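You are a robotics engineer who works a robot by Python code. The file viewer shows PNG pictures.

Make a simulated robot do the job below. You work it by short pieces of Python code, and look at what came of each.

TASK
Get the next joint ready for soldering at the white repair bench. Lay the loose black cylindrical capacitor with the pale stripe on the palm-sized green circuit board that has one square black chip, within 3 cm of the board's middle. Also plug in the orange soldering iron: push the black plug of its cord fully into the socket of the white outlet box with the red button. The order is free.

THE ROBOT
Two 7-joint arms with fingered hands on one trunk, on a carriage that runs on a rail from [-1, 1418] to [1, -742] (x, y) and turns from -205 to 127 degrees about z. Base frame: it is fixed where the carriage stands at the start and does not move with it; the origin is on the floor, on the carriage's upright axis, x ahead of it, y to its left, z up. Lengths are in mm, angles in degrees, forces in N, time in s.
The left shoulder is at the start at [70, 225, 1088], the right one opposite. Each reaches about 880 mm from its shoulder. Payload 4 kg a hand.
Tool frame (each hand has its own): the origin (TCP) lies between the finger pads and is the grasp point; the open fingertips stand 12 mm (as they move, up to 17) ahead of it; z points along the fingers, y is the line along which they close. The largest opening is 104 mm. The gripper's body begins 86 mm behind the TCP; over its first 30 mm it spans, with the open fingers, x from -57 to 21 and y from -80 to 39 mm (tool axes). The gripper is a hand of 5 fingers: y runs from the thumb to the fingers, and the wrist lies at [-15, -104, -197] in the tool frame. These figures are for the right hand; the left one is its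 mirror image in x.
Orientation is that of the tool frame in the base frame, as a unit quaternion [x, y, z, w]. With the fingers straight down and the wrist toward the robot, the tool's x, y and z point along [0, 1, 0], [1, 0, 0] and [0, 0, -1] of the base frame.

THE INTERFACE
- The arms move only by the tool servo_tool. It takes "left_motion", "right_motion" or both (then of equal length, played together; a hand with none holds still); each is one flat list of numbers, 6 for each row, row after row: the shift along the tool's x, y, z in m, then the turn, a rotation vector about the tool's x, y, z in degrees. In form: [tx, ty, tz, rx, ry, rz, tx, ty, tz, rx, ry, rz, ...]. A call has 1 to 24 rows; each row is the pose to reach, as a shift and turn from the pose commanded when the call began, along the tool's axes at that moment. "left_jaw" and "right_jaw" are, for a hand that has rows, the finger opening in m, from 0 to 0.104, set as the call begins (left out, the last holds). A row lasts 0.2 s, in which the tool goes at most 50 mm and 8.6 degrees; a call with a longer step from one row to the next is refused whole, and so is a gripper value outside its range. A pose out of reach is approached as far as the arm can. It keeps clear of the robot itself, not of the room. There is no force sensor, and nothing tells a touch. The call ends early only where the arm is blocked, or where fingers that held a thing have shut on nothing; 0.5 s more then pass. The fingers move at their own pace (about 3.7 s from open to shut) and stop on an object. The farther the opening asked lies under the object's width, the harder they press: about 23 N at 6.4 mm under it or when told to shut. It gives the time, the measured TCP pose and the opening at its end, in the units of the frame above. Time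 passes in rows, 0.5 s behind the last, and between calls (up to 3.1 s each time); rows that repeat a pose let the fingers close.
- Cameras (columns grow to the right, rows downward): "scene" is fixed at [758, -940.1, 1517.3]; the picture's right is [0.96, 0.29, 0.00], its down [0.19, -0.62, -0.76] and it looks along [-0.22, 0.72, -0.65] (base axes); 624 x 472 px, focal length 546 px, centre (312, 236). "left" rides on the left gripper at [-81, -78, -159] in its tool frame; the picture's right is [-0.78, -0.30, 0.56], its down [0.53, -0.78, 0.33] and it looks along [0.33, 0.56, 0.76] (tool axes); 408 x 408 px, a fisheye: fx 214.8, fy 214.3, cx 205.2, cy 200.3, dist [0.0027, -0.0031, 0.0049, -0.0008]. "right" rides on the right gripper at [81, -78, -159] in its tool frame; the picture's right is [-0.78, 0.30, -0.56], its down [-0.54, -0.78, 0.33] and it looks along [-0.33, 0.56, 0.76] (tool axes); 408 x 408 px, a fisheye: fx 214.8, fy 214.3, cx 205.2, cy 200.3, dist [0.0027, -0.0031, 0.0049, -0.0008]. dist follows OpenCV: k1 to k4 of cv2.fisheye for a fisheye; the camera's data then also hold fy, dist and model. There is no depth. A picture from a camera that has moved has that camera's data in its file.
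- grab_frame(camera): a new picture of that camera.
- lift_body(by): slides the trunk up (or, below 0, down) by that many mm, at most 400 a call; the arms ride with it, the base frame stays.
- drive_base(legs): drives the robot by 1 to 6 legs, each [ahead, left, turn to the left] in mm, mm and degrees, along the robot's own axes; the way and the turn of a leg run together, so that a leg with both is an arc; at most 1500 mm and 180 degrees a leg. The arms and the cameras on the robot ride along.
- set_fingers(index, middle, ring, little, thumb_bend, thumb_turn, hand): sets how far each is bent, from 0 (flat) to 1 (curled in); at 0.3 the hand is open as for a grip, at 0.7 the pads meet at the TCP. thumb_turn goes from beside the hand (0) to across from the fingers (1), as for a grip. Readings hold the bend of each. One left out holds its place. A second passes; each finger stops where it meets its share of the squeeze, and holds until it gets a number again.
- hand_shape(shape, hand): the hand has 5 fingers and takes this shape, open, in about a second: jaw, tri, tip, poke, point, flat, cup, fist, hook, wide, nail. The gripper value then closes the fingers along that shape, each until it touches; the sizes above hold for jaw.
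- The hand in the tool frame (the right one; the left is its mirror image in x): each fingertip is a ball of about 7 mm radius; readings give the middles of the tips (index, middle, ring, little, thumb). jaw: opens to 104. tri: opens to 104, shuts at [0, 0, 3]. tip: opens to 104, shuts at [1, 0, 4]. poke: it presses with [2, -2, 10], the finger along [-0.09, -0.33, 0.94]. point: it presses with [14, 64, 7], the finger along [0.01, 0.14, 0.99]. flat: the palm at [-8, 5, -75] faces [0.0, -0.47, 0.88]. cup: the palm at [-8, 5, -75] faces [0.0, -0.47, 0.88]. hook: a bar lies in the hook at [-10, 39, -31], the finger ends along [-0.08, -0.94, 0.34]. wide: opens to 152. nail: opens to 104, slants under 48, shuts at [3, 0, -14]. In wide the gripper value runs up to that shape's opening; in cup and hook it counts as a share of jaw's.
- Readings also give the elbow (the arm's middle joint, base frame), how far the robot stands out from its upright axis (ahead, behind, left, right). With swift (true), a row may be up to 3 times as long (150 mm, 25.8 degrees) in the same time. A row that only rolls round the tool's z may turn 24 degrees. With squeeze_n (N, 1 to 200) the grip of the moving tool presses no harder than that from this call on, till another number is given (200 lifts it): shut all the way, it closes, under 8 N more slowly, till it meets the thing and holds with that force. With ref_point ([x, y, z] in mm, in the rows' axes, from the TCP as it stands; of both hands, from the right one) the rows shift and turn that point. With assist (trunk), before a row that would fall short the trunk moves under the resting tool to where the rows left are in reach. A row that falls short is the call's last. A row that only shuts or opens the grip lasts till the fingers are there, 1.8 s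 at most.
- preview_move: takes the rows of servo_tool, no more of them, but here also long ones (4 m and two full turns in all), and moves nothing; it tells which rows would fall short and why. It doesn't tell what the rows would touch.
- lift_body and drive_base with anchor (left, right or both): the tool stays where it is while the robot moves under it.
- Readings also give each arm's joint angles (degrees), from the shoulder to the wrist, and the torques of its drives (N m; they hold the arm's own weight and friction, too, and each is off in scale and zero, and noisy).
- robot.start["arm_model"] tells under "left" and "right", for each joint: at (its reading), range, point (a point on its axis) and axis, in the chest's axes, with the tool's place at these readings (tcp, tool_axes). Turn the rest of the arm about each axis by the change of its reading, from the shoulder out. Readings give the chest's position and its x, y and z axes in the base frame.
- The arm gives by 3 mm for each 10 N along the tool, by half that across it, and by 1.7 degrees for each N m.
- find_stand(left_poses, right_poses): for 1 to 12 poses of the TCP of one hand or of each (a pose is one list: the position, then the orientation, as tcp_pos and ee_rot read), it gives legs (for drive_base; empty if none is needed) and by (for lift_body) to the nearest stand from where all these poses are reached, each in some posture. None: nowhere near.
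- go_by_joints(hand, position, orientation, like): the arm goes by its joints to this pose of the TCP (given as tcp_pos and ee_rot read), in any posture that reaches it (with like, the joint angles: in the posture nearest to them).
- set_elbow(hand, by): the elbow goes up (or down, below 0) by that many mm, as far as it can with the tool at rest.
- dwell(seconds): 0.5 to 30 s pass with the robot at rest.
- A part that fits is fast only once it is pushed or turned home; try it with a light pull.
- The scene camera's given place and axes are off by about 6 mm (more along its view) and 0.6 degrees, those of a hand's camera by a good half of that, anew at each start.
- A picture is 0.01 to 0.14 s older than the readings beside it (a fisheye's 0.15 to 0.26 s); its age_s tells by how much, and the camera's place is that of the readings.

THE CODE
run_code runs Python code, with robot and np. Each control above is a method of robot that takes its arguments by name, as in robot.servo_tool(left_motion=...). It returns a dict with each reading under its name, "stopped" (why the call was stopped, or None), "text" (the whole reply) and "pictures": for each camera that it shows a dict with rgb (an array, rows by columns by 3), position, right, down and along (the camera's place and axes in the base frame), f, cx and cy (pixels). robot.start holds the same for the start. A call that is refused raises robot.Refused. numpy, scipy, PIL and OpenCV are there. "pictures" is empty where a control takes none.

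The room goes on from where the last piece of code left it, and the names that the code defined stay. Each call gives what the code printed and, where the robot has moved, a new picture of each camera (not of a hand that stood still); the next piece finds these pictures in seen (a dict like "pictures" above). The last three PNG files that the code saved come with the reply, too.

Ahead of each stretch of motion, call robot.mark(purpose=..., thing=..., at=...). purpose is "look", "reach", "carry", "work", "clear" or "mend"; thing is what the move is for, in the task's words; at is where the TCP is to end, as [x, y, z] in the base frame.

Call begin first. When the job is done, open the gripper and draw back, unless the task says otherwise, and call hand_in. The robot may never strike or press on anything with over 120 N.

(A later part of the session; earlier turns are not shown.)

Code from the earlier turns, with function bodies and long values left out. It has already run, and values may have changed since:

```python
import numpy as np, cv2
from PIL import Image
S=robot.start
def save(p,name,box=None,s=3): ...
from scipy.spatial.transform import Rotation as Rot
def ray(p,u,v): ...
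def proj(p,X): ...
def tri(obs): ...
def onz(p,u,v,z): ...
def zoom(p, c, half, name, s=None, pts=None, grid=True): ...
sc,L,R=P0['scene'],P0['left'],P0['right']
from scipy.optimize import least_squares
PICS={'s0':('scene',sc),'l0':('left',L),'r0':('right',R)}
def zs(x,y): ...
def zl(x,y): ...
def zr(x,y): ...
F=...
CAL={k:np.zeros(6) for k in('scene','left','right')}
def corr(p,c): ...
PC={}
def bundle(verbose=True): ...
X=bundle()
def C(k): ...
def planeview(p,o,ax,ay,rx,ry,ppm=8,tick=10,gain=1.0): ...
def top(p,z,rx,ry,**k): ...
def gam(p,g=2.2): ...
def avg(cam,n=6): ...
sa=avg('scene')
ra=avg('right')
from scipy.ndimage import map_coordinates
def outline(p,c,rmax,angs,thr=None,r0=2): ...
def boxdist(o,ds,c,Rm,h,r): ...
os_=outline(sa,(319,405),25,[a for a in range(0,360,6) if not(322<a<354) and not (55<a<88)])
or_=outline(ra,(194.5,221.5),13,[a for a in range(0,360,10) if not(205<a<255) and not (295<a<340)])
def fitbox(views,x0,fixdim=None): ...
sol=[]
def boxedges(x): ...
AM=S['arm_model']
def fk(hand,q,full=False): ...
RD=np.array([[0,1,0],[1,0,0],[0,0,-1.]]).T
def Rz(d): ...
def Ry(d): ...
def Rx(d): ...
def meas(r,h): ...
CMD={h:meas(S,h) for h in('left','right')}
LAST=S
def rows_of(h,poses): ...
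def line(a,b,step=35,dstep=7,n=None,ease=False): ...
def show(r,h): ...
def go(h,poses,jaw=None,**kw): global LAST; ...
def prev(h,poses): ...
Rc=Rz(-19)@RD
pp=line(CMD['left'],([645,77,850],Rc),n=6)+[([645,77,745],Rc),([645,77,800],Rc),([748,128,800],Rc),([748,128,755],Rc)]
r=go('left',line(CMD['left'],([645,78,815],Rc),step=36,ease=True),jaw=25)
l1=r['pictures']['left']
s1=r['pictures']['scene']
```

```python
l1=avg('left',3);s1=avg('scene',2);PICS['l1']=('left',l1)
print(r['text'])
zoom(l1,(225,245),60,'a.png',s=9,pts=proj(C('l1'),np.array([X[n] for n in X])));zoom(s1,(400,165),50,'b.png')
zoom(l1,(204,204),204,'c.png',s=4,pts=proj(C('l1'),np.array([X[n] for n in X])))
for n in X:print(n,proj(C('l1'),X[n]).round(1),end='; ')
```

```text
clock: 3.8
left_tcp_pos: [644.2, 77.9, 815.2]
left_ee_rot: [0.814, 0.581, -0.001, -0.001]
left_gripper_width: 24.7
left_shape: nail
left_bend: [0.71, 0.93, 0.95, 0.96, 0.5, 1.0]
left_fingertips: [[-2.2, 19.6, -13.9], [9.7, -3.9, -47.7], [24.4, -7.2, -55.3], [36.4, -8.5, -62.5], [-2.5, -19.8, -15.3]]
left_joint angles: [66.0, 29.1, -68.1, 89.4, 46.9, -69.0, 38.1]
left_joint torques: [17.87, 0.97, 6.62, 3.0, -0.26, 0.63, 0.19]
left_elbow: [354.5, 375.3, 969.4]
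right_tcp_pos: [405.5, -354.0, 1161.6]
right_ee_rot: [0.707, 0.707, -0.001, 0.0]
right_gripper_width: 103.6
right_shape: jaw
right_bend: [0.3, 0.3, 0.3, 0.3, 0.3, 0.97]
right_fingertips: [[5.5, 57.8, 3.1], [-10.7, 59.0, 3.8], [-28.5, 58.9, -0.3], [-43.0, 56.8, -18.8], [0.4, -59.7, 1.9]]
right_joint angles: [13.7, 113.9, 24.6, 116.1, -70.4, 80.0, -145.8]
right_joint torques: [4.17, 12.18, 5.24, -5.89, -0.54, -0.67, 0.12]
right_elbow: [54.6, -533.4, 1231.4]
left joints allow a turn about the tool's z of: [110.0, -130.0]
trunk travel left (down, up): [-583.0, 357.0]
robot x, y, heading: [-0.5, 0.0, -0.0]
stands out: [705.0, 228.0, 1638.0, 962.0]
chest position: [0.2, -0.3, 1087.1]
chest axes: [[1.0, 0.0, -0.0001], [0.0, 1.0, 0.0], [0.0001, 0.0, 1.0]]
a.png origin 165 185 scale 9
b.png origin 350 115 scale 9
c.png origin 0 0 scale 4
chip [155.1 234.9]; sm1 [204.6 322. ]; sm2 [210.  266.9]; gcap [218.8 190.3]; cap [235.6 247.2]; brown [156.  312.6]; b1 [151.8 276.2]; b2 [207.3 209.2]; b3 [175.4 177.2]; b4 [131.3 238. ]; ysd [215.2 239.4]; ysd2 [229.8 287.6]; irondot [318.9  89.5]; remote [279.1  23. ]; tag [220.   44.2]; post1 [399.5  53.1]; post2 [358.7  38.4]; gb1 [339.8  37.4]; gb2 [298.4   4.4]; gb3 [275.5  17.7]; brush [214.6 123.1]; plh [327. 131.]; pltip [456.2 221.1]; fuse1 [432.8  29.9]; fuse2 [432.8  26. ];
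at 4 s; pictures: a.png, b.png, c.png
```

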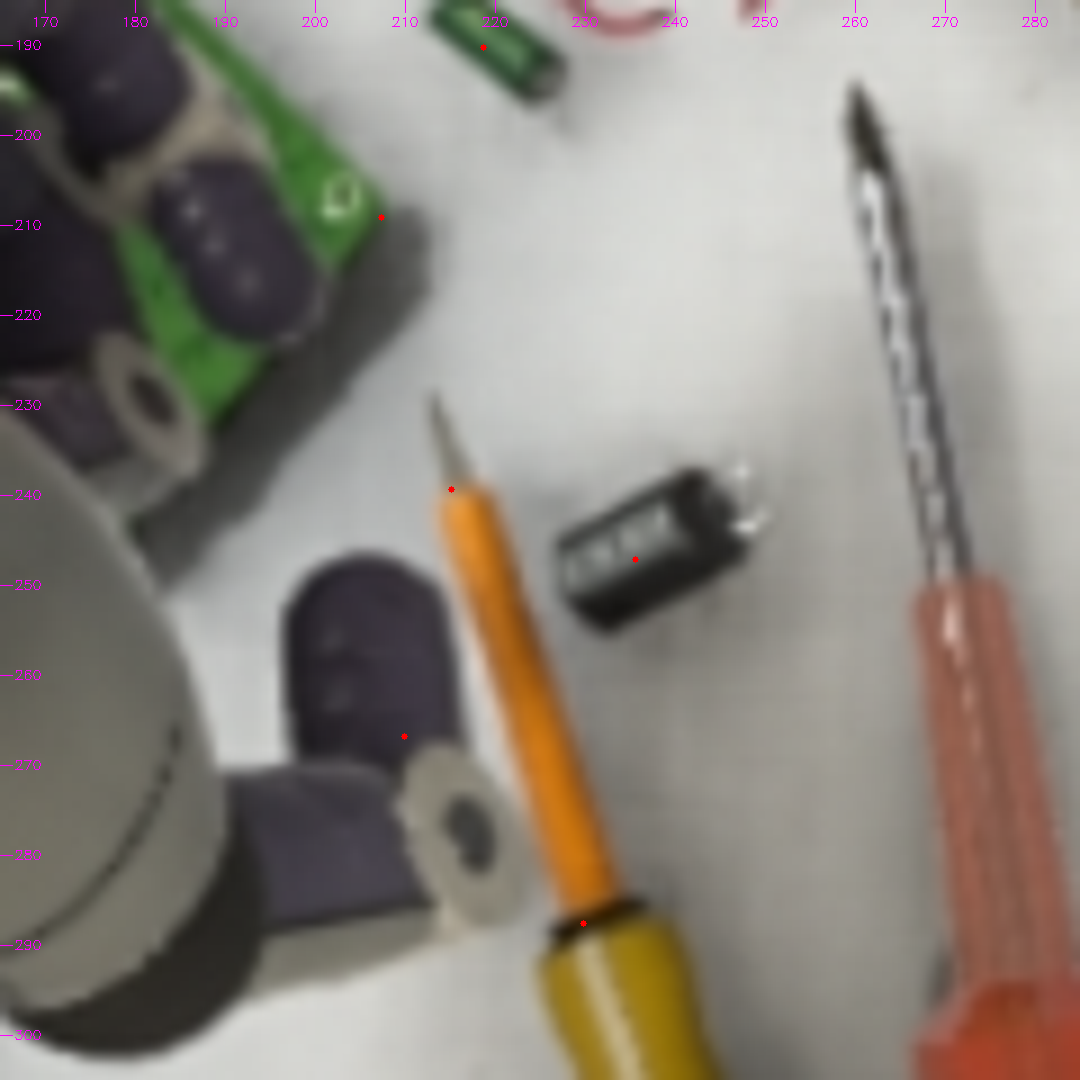

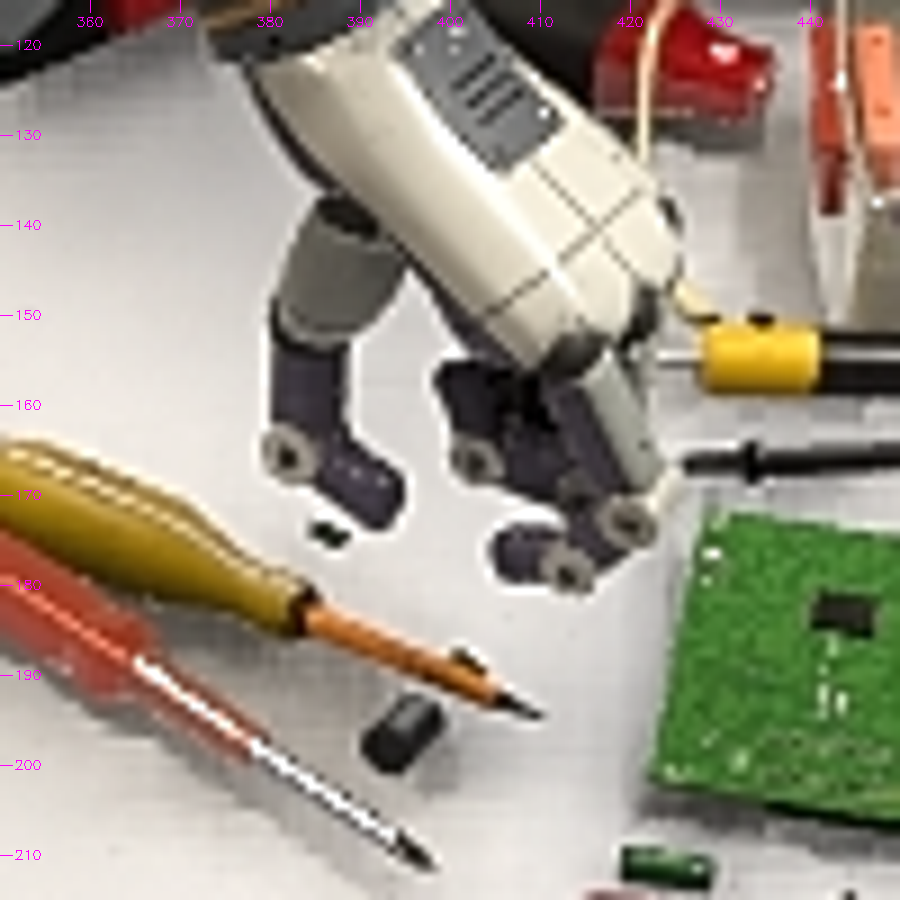

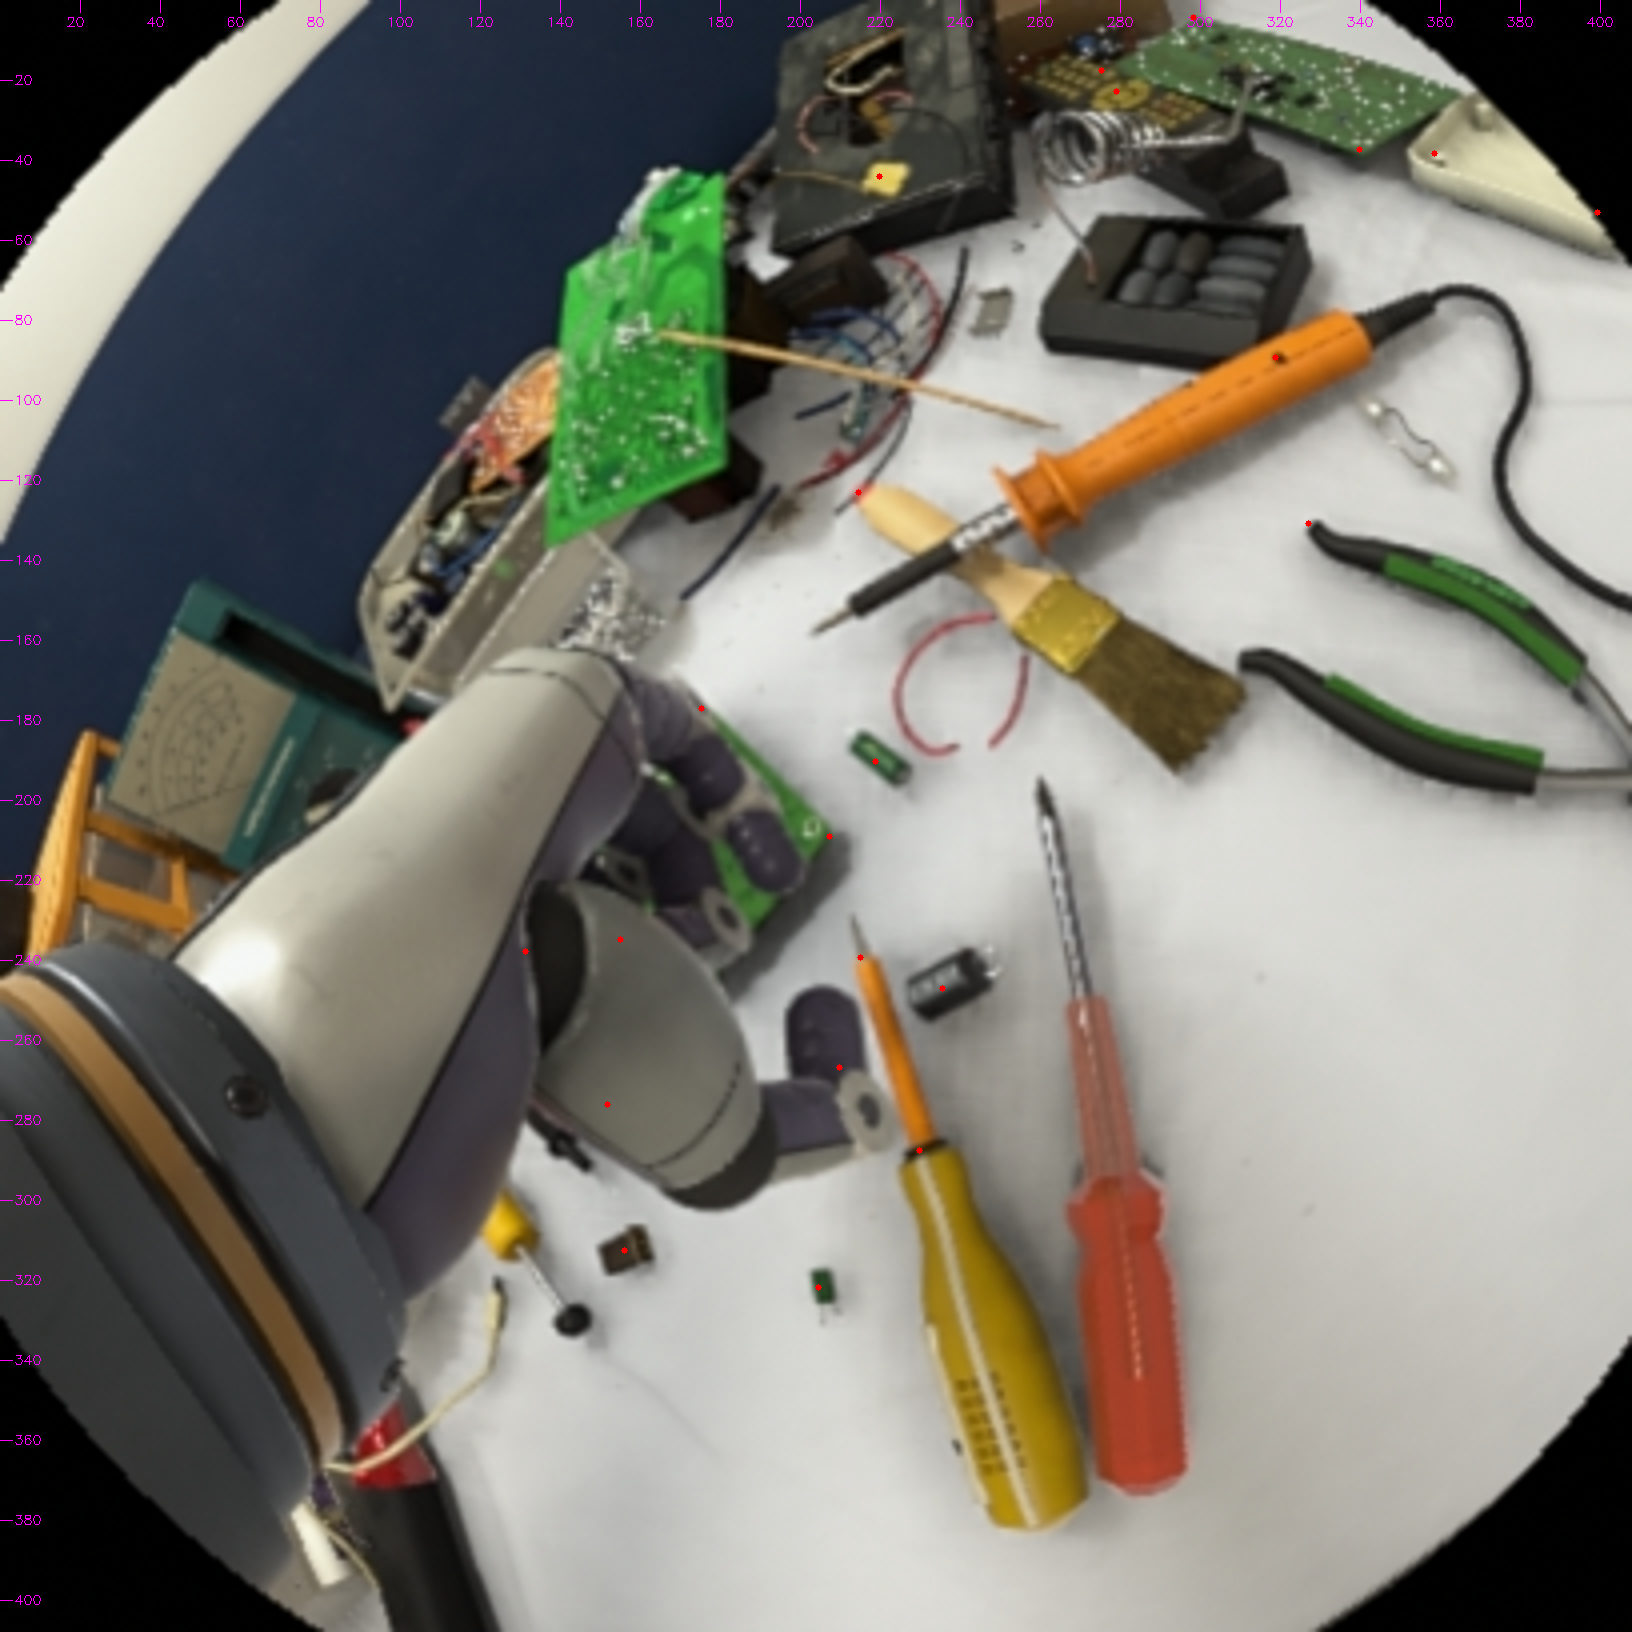

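```python
for n,uv in dict(sm1=(823/4,1286/4),gcap=(880.5/4,758/4),cap=(237.2,246.0),brown=(626/4,1250/4),b2=(208.7,208.3),ysd=(216.6,239.0),ysd2=(231.6,287.4),irondot=(1280/4,357.5/4),remote=(1119/4,93/4),tag=(886/4,179/4),gb1=(1363/4,153/4),brush=(862/4,491/4),plh=(1311/4,523/4)).items():F[n]['l1']=uv
X=bundle()
Image.fromarray(np.hstack([top(C(k),X['cap'][2],(605,685),(35,120)) for k in('s0','l0','l1')])).save('a.png')
def tips(r,h):
    p,Rm=meas(r,h);return p+np.array(r[h+'_fingertips'])@Rm.T
zoom(l1,(205,245),40,'b.png',pts=proj(C('l1'),tips(r,'left')))
zoom(s1,(400,170),30,'c.png',pts=proj(C('s0'),tips(r,'left')))
print(tri([(C('l1'),1059/4,427/4),(C('l0'),*zl(240,558)),(C('r0'),*zr(366,246))]))
```

```text
{'scene': array([-0.63,  3.13,  1.19, -0.31,  0.02, -0.01]), 'left': array([0.06, 2.63, 1.69, 0.01, 0.11, 0.04]), 'right': array([ 1.89, -0.61, -2.45,  0.06,  0.07, -0.06])}
rms 0.1995530720671285 [('post1', 'r0', array([ 1.5, -0.6]))]
chip [745.4 151.4 763.5]
sm1 [606.4 167.8 749.6]
sm2 [652.3 116.5 752.5]
gcap [716.   42.3 754.6]
cap [644.   75.6 756.2]
brown [662.  227.9 751.4]
b1 [703.7 194.6 759.9]
b2 [706.6  69.2 759.6]
b3 [791.2  71.9 761.2]
b4 [787.  196.8 760.7]
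ysd [664.9  85.6 765.5]
ysd2 [611.6 108.3 764.5]
irondot [ 681.4 -138.4  773.7]
remote [ 829.9 -266.   788.5]
tag [ 913.8 -176.7  794.1]
post1 [ 615.7 -281.1  765.1]
post2 [ 685.9 -286.3  766.4]
gb1 [ 712.9 -270.4  769.7]
gb2 [ 865.2 -390.1  770. ]
gb3 [ 886.7 -320.9  768.5]
brush [805.8 -31.5 758. ]
plh [647.1 -95.1 758. ]
pltip [470.9 -94.3 757.1]
fuse1 [ 581.  -416.1  755.4]
fuse2 [ 582.9 -431.2  756.2]
b.png origin 165 205 scale 11
c.png origin 370 140 scale 15
(array([752.2, -91.3, 755.3]), [1.4, 0.9, 2.3])
at 4 s; pictures: a.png, b.png, c.png
```

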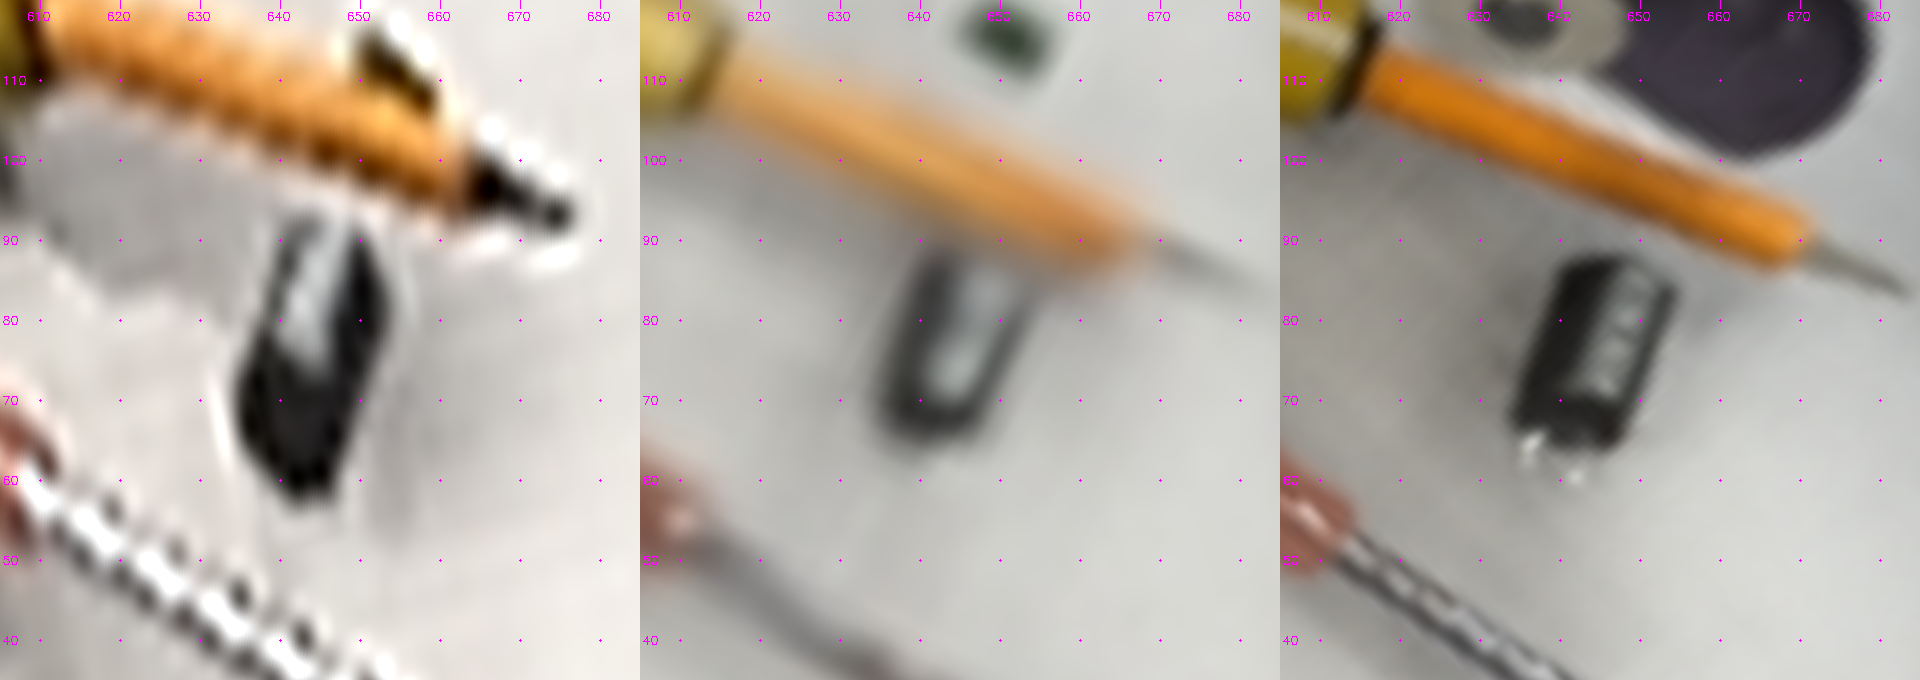

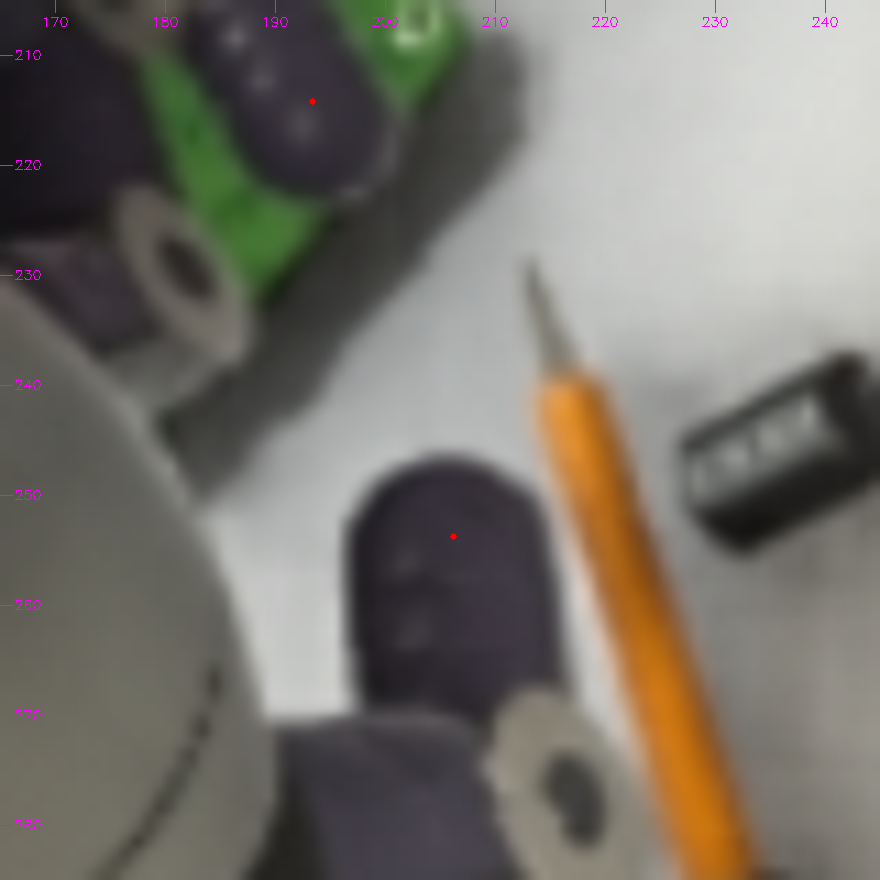

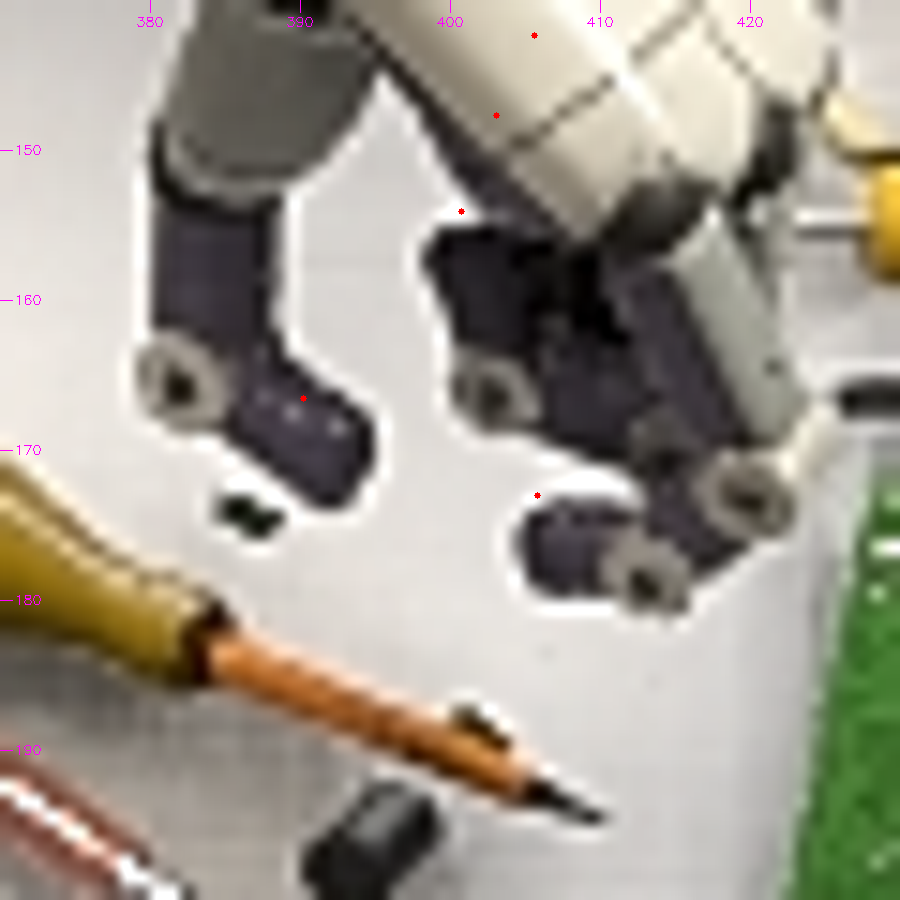

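```python
def crop(p,c,half,s,pts=None):
    zoom(p,c,half,'/tmp/_t.jpg',s=s,pts=pts);return np.array(Image.open('/tmp/_t.jpg'))
tl,tr=tips(S,'left'),tips(S,'right')
print(proj(C('s0'),tl),proj(C('s0'),tr),proj(C('l0'),tl),proj(C('r0'),tr),sep='\n')
Image.fromarray(np.hstack([crop(sa,(375,40),45,10,proj(C('s0'),tl)),crop(sa,(190,105),50,9,proj(C('s0'),tr))])).save('a.png')
Image.fromarray(np.hstack([crop(L,(185,195),25,16,proj(C('l0'),tl)),crop(L,(228,298),25,16,proj(C('l0'),tl))])).save('b.png')
Image.fromarray(np.hstack([crop(ra,(225,195),25,16,proj(C('r0'),tr)),crop(ra,(182,300),25,16,proj(C('r0'),tr))])).save('c.png')
```

```text
[[402.522  57.605]
 [404.752  55.238]
 [406.604  49.2  ]
 [407.996  35.408]
 [339.971  48.894]]
[[231.538 114.109]
 [227.473 120.506]
 [221.434 124.245]
 [213.436 116.353]
 [150.711 102.533]]
[[195.261 186.802]
 [184.063 195.686]
 [170.105 202.48 ]
 [147.953 205.882]
 [230.782 300.348]]
[[211.527 189.226]
 [222.903 196.94 ]
 [237.181 204.495]
 [257.864 207.66 ]
 [176.076 300.579]]
/tmp/_t.jpg origin 330 -5 scale 10
/tmp/_t.jpg origin 140 55 scale 9
/tmp/_t.jpg origin 160 170 scale 16
/tmp/_t.jpg origin 203 273 scale 16
/tmp/_t.jpg origin 200 170 scale 16
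/tmp/_t.jpg origin 157 275 scale 16
at 4 s; pictures: a.png, b.png, c.png
```

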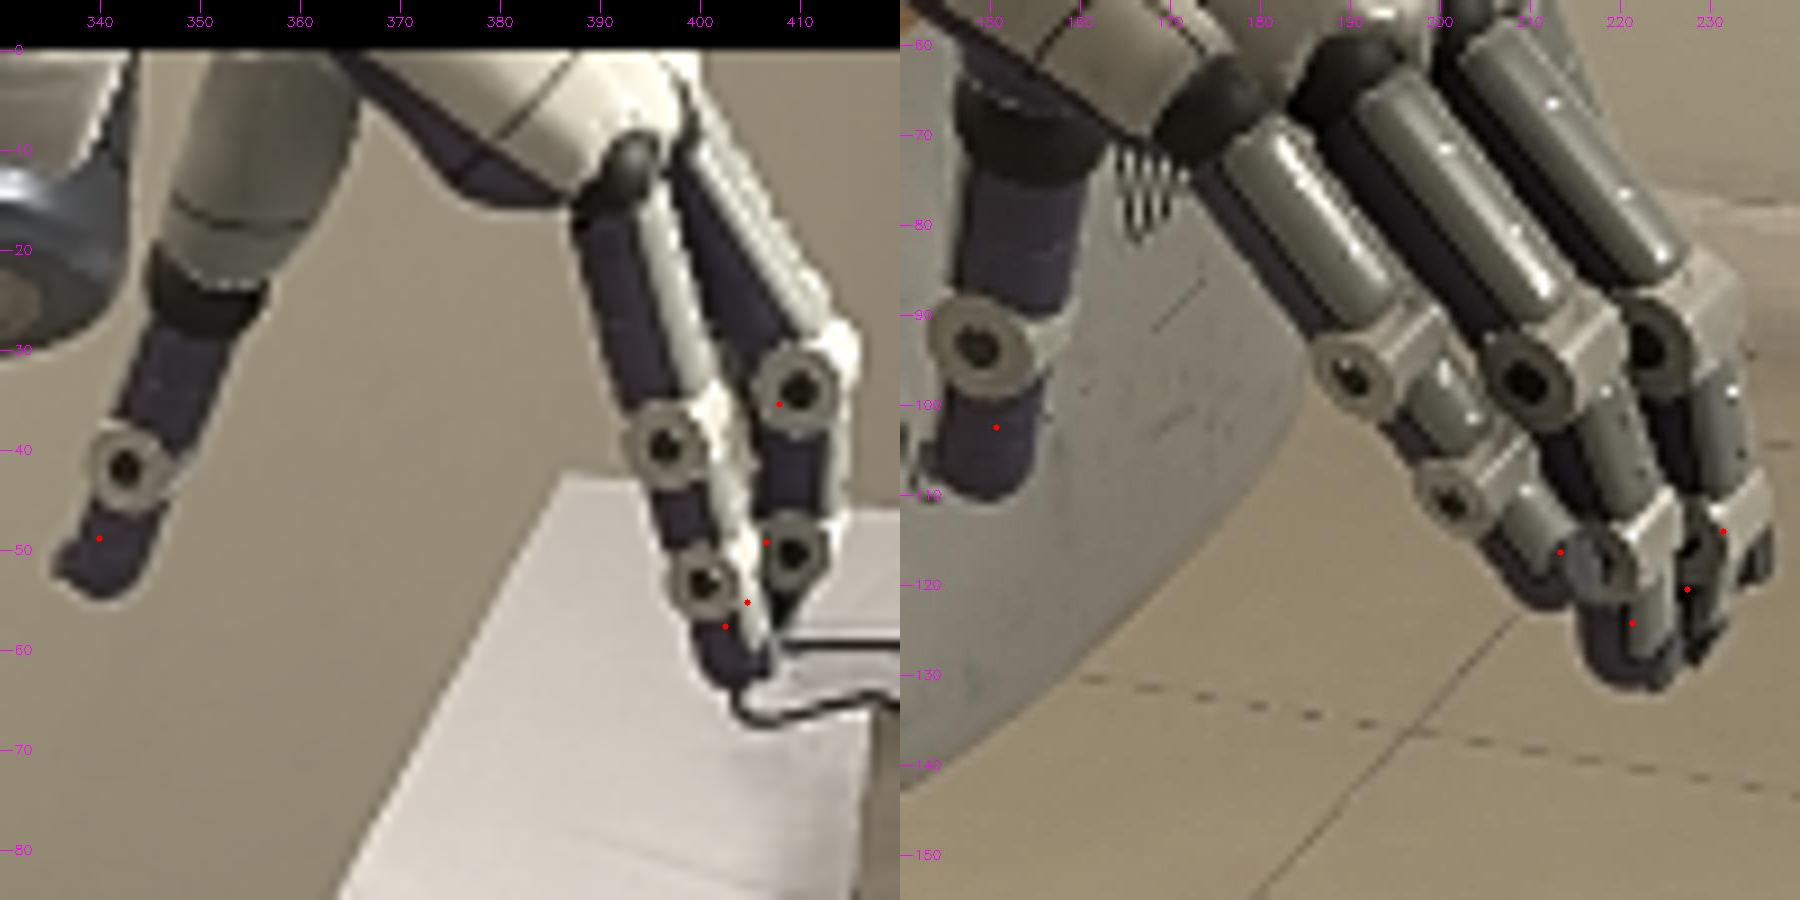

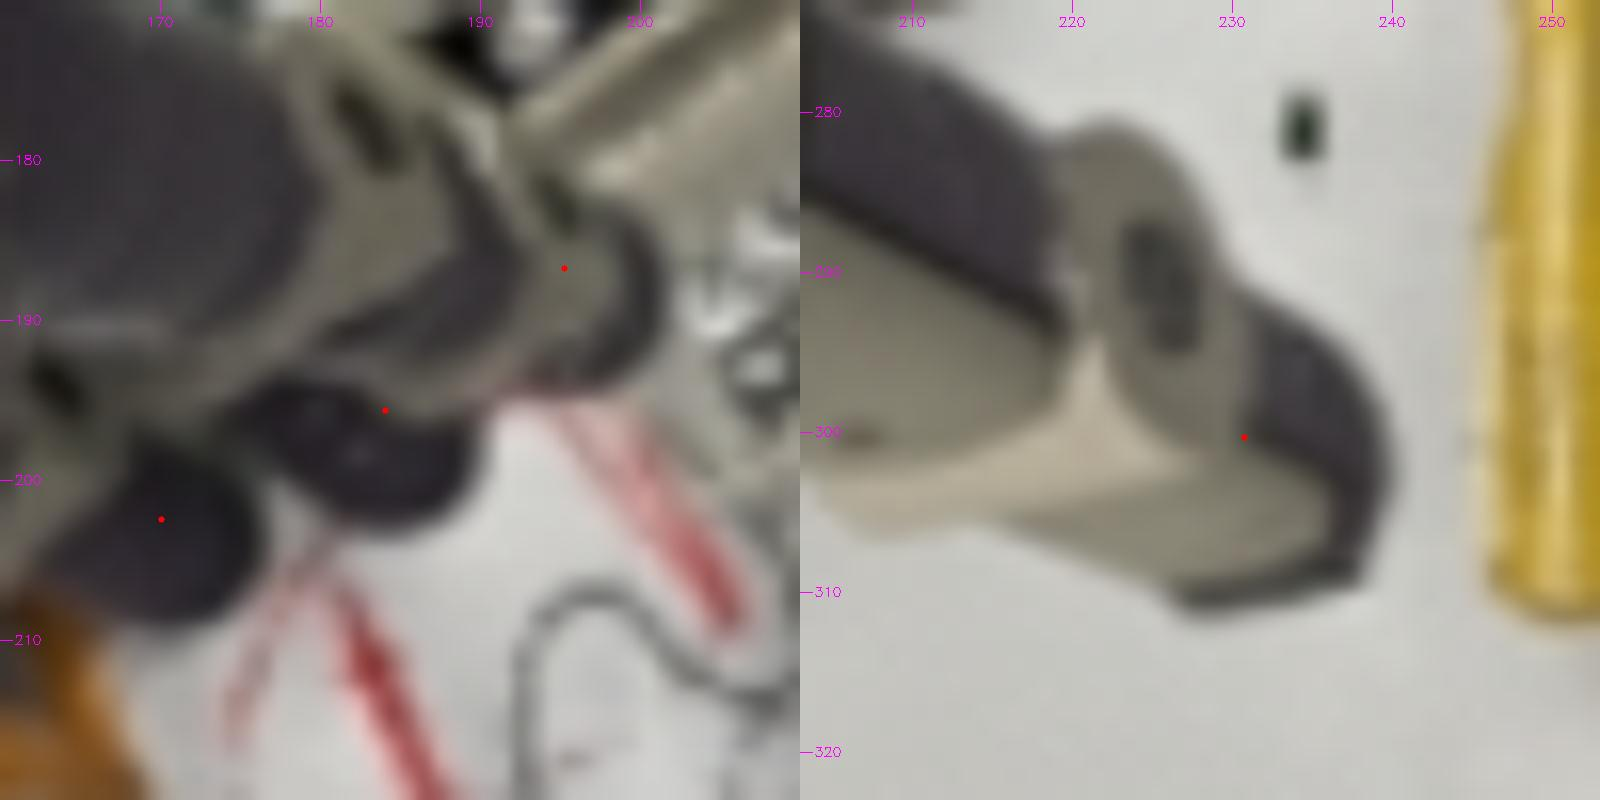

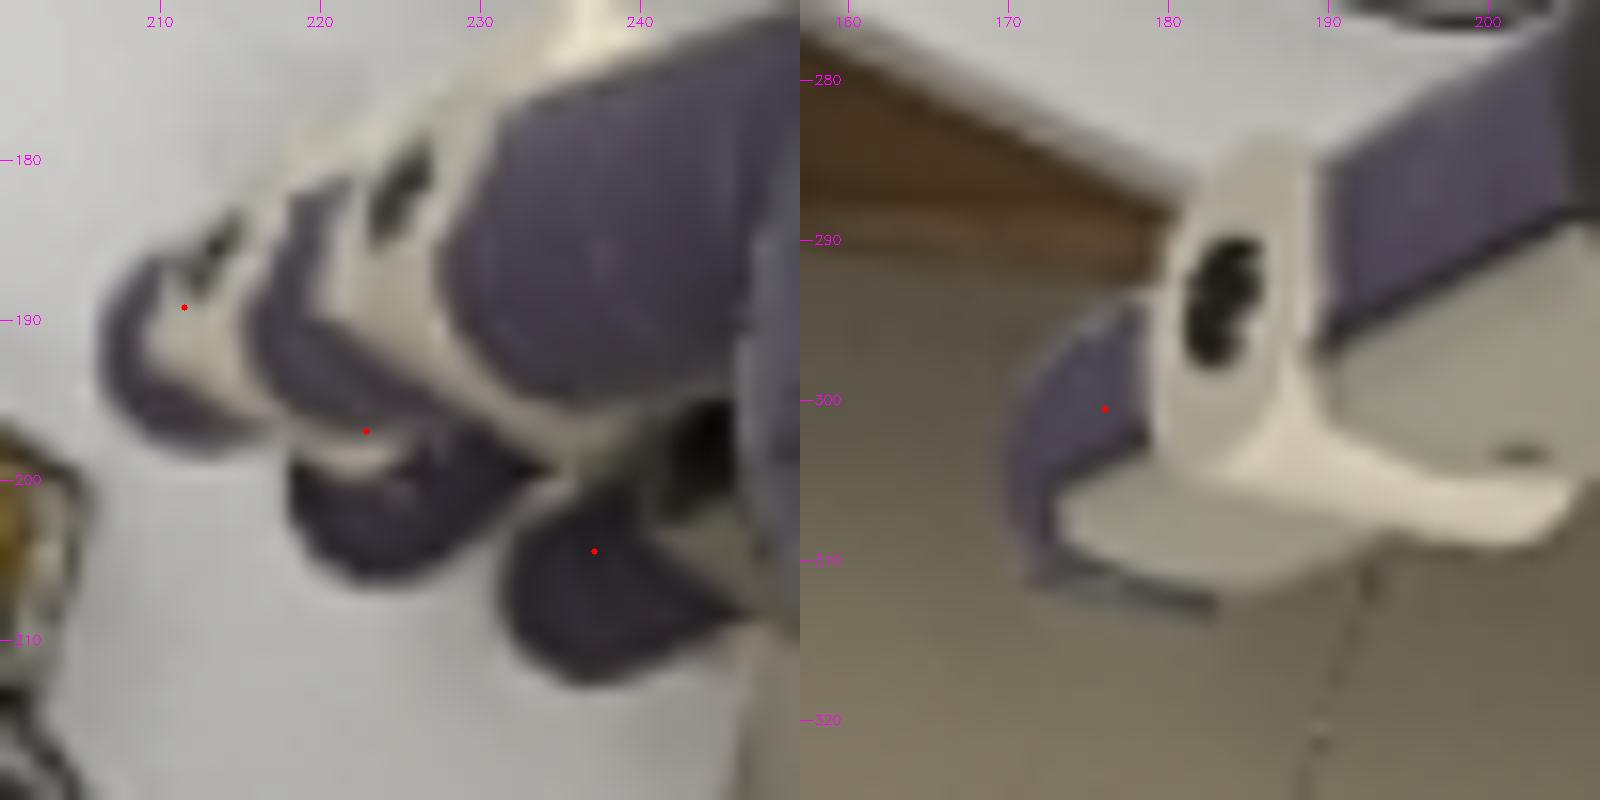

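```python
t1=tips(r,'left')
KN=[('s0',tl[4],(340.3,51.0)),('s0',tl[0],(402.8,60.3)),('s0',tr[4],(149.4,105.4)),('s0',tr[2],(220.7,126.7)),('s0',tr[3],(212.3,118.3)),
('s0',t1[4],(391.4,169.7)),('s0',t1[0],(407.6,176.4)),
('l0',tl[0],(195.2,188.5)),('l0',tl[1],(184,197.3)),('l0',tl[2],(170.3,203)),('l0',tl[4],(231.7,301)),
('l1',t1[0],(193.6,215.8)),('l1',t1[4],(205.5,255.0)),
('r0',tr[0],(212.6,192.2)),('r0',tr[1],(224,200.4)),('r0',tr[2],(237.4,206.6)),('r0',tr[4],(178,303))]
def bundle(verbose=True,skip=()):
    names=[n for n in F if len(F[n])>1]
    X0=np.array([tri([(corr(PICS[k][1],CAL[PICS[k][0]]),*uv) for k,uv in F[n].items()])[0] for n in names])
    cams=['scene','left','right'];pk=[k for k in PICS if PICS[k][0]!='scene' and any(k in F[n] for n in names)]
    sig={'scene':np.array([5,5,9,.5,.5,.5]),'left':np.array([3,3,5,.35,.35,.35]),'right':np.array([3,3,5,.35,.35,.35])}
    sp=np.array([.4,.4,.4,.08,.08,.08])
    n0=18+6*len(pk)
    def res(x,det=False):
        c={k:x[6*i:6*i+6] for i,k in enumerate(cams)}
        pc={k:x[18+6*i:24+6*i] for i,k in enumerate(pk)}
        X=x[n0:].reshape(-1,3)
        r=[];d=[]
        for k,(t,p) in PICS.items():
            idx=[i for i,n in enumerate(names) if k in F[n]]
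            if idx:
                q=corr(p,c[t]+pc.get(k,0))
                e=proj(q,X[idx])-np.array([F[names[i]][k] for i in idx])
                r.append(e.ravel()/0.35);d+=[(names[i],k,ee.round(1)) for i,ee in zip(idx,e)]
            kn=[a for a in KN if a[0]==k]
            if kn:
                e=proj(corr(p,c[t]),np.array([a[1] for a in kn]))-np.array([a[2] for a in kn])
                r.append(e.ravel()/0.6);d+=[('kn',k,ee.round(1)) for ee in e]
        if det:return d
        return np.concatenate(r+[c[k]/sig[k] for k in cams]+[pc[k]/sp for k in pk])
    s=least_squares(res,np.concatenate([CAL[k] for k in cams]+[np.zeros(6*len(pk)),X0.ravel()]),loss='soft_l1',f_scale=2)
    for i,k in enumerate(cams):CAL[k]=s.x[6*i:6*i+6]
    for i,k in enumerate(pk):PC[k]=s.x[18+6*i:24+6*i]
    X=dict(zip(names,s.x[n0:].reshape(-1,3)))
    if verbose:
        print({k:v.round(2) for k,v in CAL.items()})
        d=res(s.x,True);print('rms',np.sqrt(np.mean([e[2]**2 for e in d])),[e for e in d if abs(e[2]).max()>0.9])
        for n in names:
            if n not in skip:print(n,X[n].round(1))
    return X
F['post1'].pop('r0')
X=bundle()
```

```text
{'scene': array([ 3.03,  3.28,  5.23, -0.02, -0.24,  0.12]), 'left': array([-0.01,  0.81, -1.03, -0.09,  0.12,  0.12]), 'right': array([ 0.95, -4.49, -4.57, -0.15,  0.07, -0.03])}
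rms 0.24989997999199604 [('kn', 's0', array([-0.7, -1.1])), ('kn', 'l0', array([-1. , -0.5]))]
chip [741.5 148.5 770.8]
sm1 [603.8 163.5 758.6]
sm2 [649.3 114.  760.1]
gcap [712.5  40.9 761.4]
cap [641.1  73.5 763.9]
brown [658.6 223.  759.9]
b1 [700.  191.  767.8]
b2 [703.1  67.4 766.5]
b3 [787.1  70.1 767.8]
b4 [782.6 193.4 768.1]
ysd [661.7  83.4 772.9]
ysd2 [609.  105.3 772.8]
irondot [ 678.7 -137.8  779.3]
remote [ 826.3 -264.7  793.1]
tag [ 909.4 -176.2  798.8]
post1 [ 614.3 -280.9  772.5]
post2 [ 683.2 -284.8  771.9]
gb1 [ 710.2 -268.8  774.7]
gb2 [ 861.4 -388.   774.6]
gb3 [ 882.6 -319.2  772.9]
brush [801.8 -32.1 763.8]
plh [644.6 -94.8 764.1]
pltip [469.7 -94.5 764.7]
fuse1 [ 579.1 -413.1  760. ]
fuse2 [ 581.  -428.1  760.8]
at 4 s; pictures: none, as the robot has not moved
```

```python
robot.mark(purpose='reach',thing='black cylindrical capacitor with the pale stripe',at=[641.7,73.9,752])
r=go('left',[([643,75,800],Rc),([641.8,74,783],Rc),([641.7,73.9,769],Rc),([641.7,73.9,759],Rc),([641.7,73.9,753],Rc)])
l2=avg('left',3);s2=avg('scene',2);PICS['l2']=('left',l2)
t2=tips(r,'left')
zoom(l2,(205,235),45,'a.png',pts=proj(C('l2'),np.vstack([t2[[0,4]]]+[X[n] for n in X])));zoom(s2,(397,192),30,'b.png',pts=proj(C('s0'),t2[[0,4]]))
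zoom(l2,(204,204),204,'c.png',s=4,pts=proj(C('l2'),np.array([X[n] for n in X])))
```

```text
t 5.2 stopped None
tcp [642.1  73.7 753.4] err [ 0.4 -0.2  0.4] rot err [0.09 0.07 0.04] w 24.7
_fingertips [[-2.2, 19.6, -13.9], [9.7, -3.9, -47.7], [24.4, -7.2, -55.3], [36.4, -8.5, -62.5], [-2.5, -19.8, -15.3]]
_bend [0.71, 0.93, 0.95, 0.96, 0.5, 1.0]
_joint angles [60.5, 27.9, -69.9, 86.6, 41.6, -63.3, 39.1]
_joint torques [17.24, -0.05, 6.26, 2.8, -0.11, 0.61, 0.14]
_elbow [344.1, 366.3, 942.0]
chest [0.1, -0.3, 1087.1] [-0.5, 0.0, -0.0]
a.png origin 160 190 scale 10
b.png origin 367 162 scale 15
c.png origin 0 0 scale 4
at 5 s; pictures: scene, left, a.png, b.png, c.png
```

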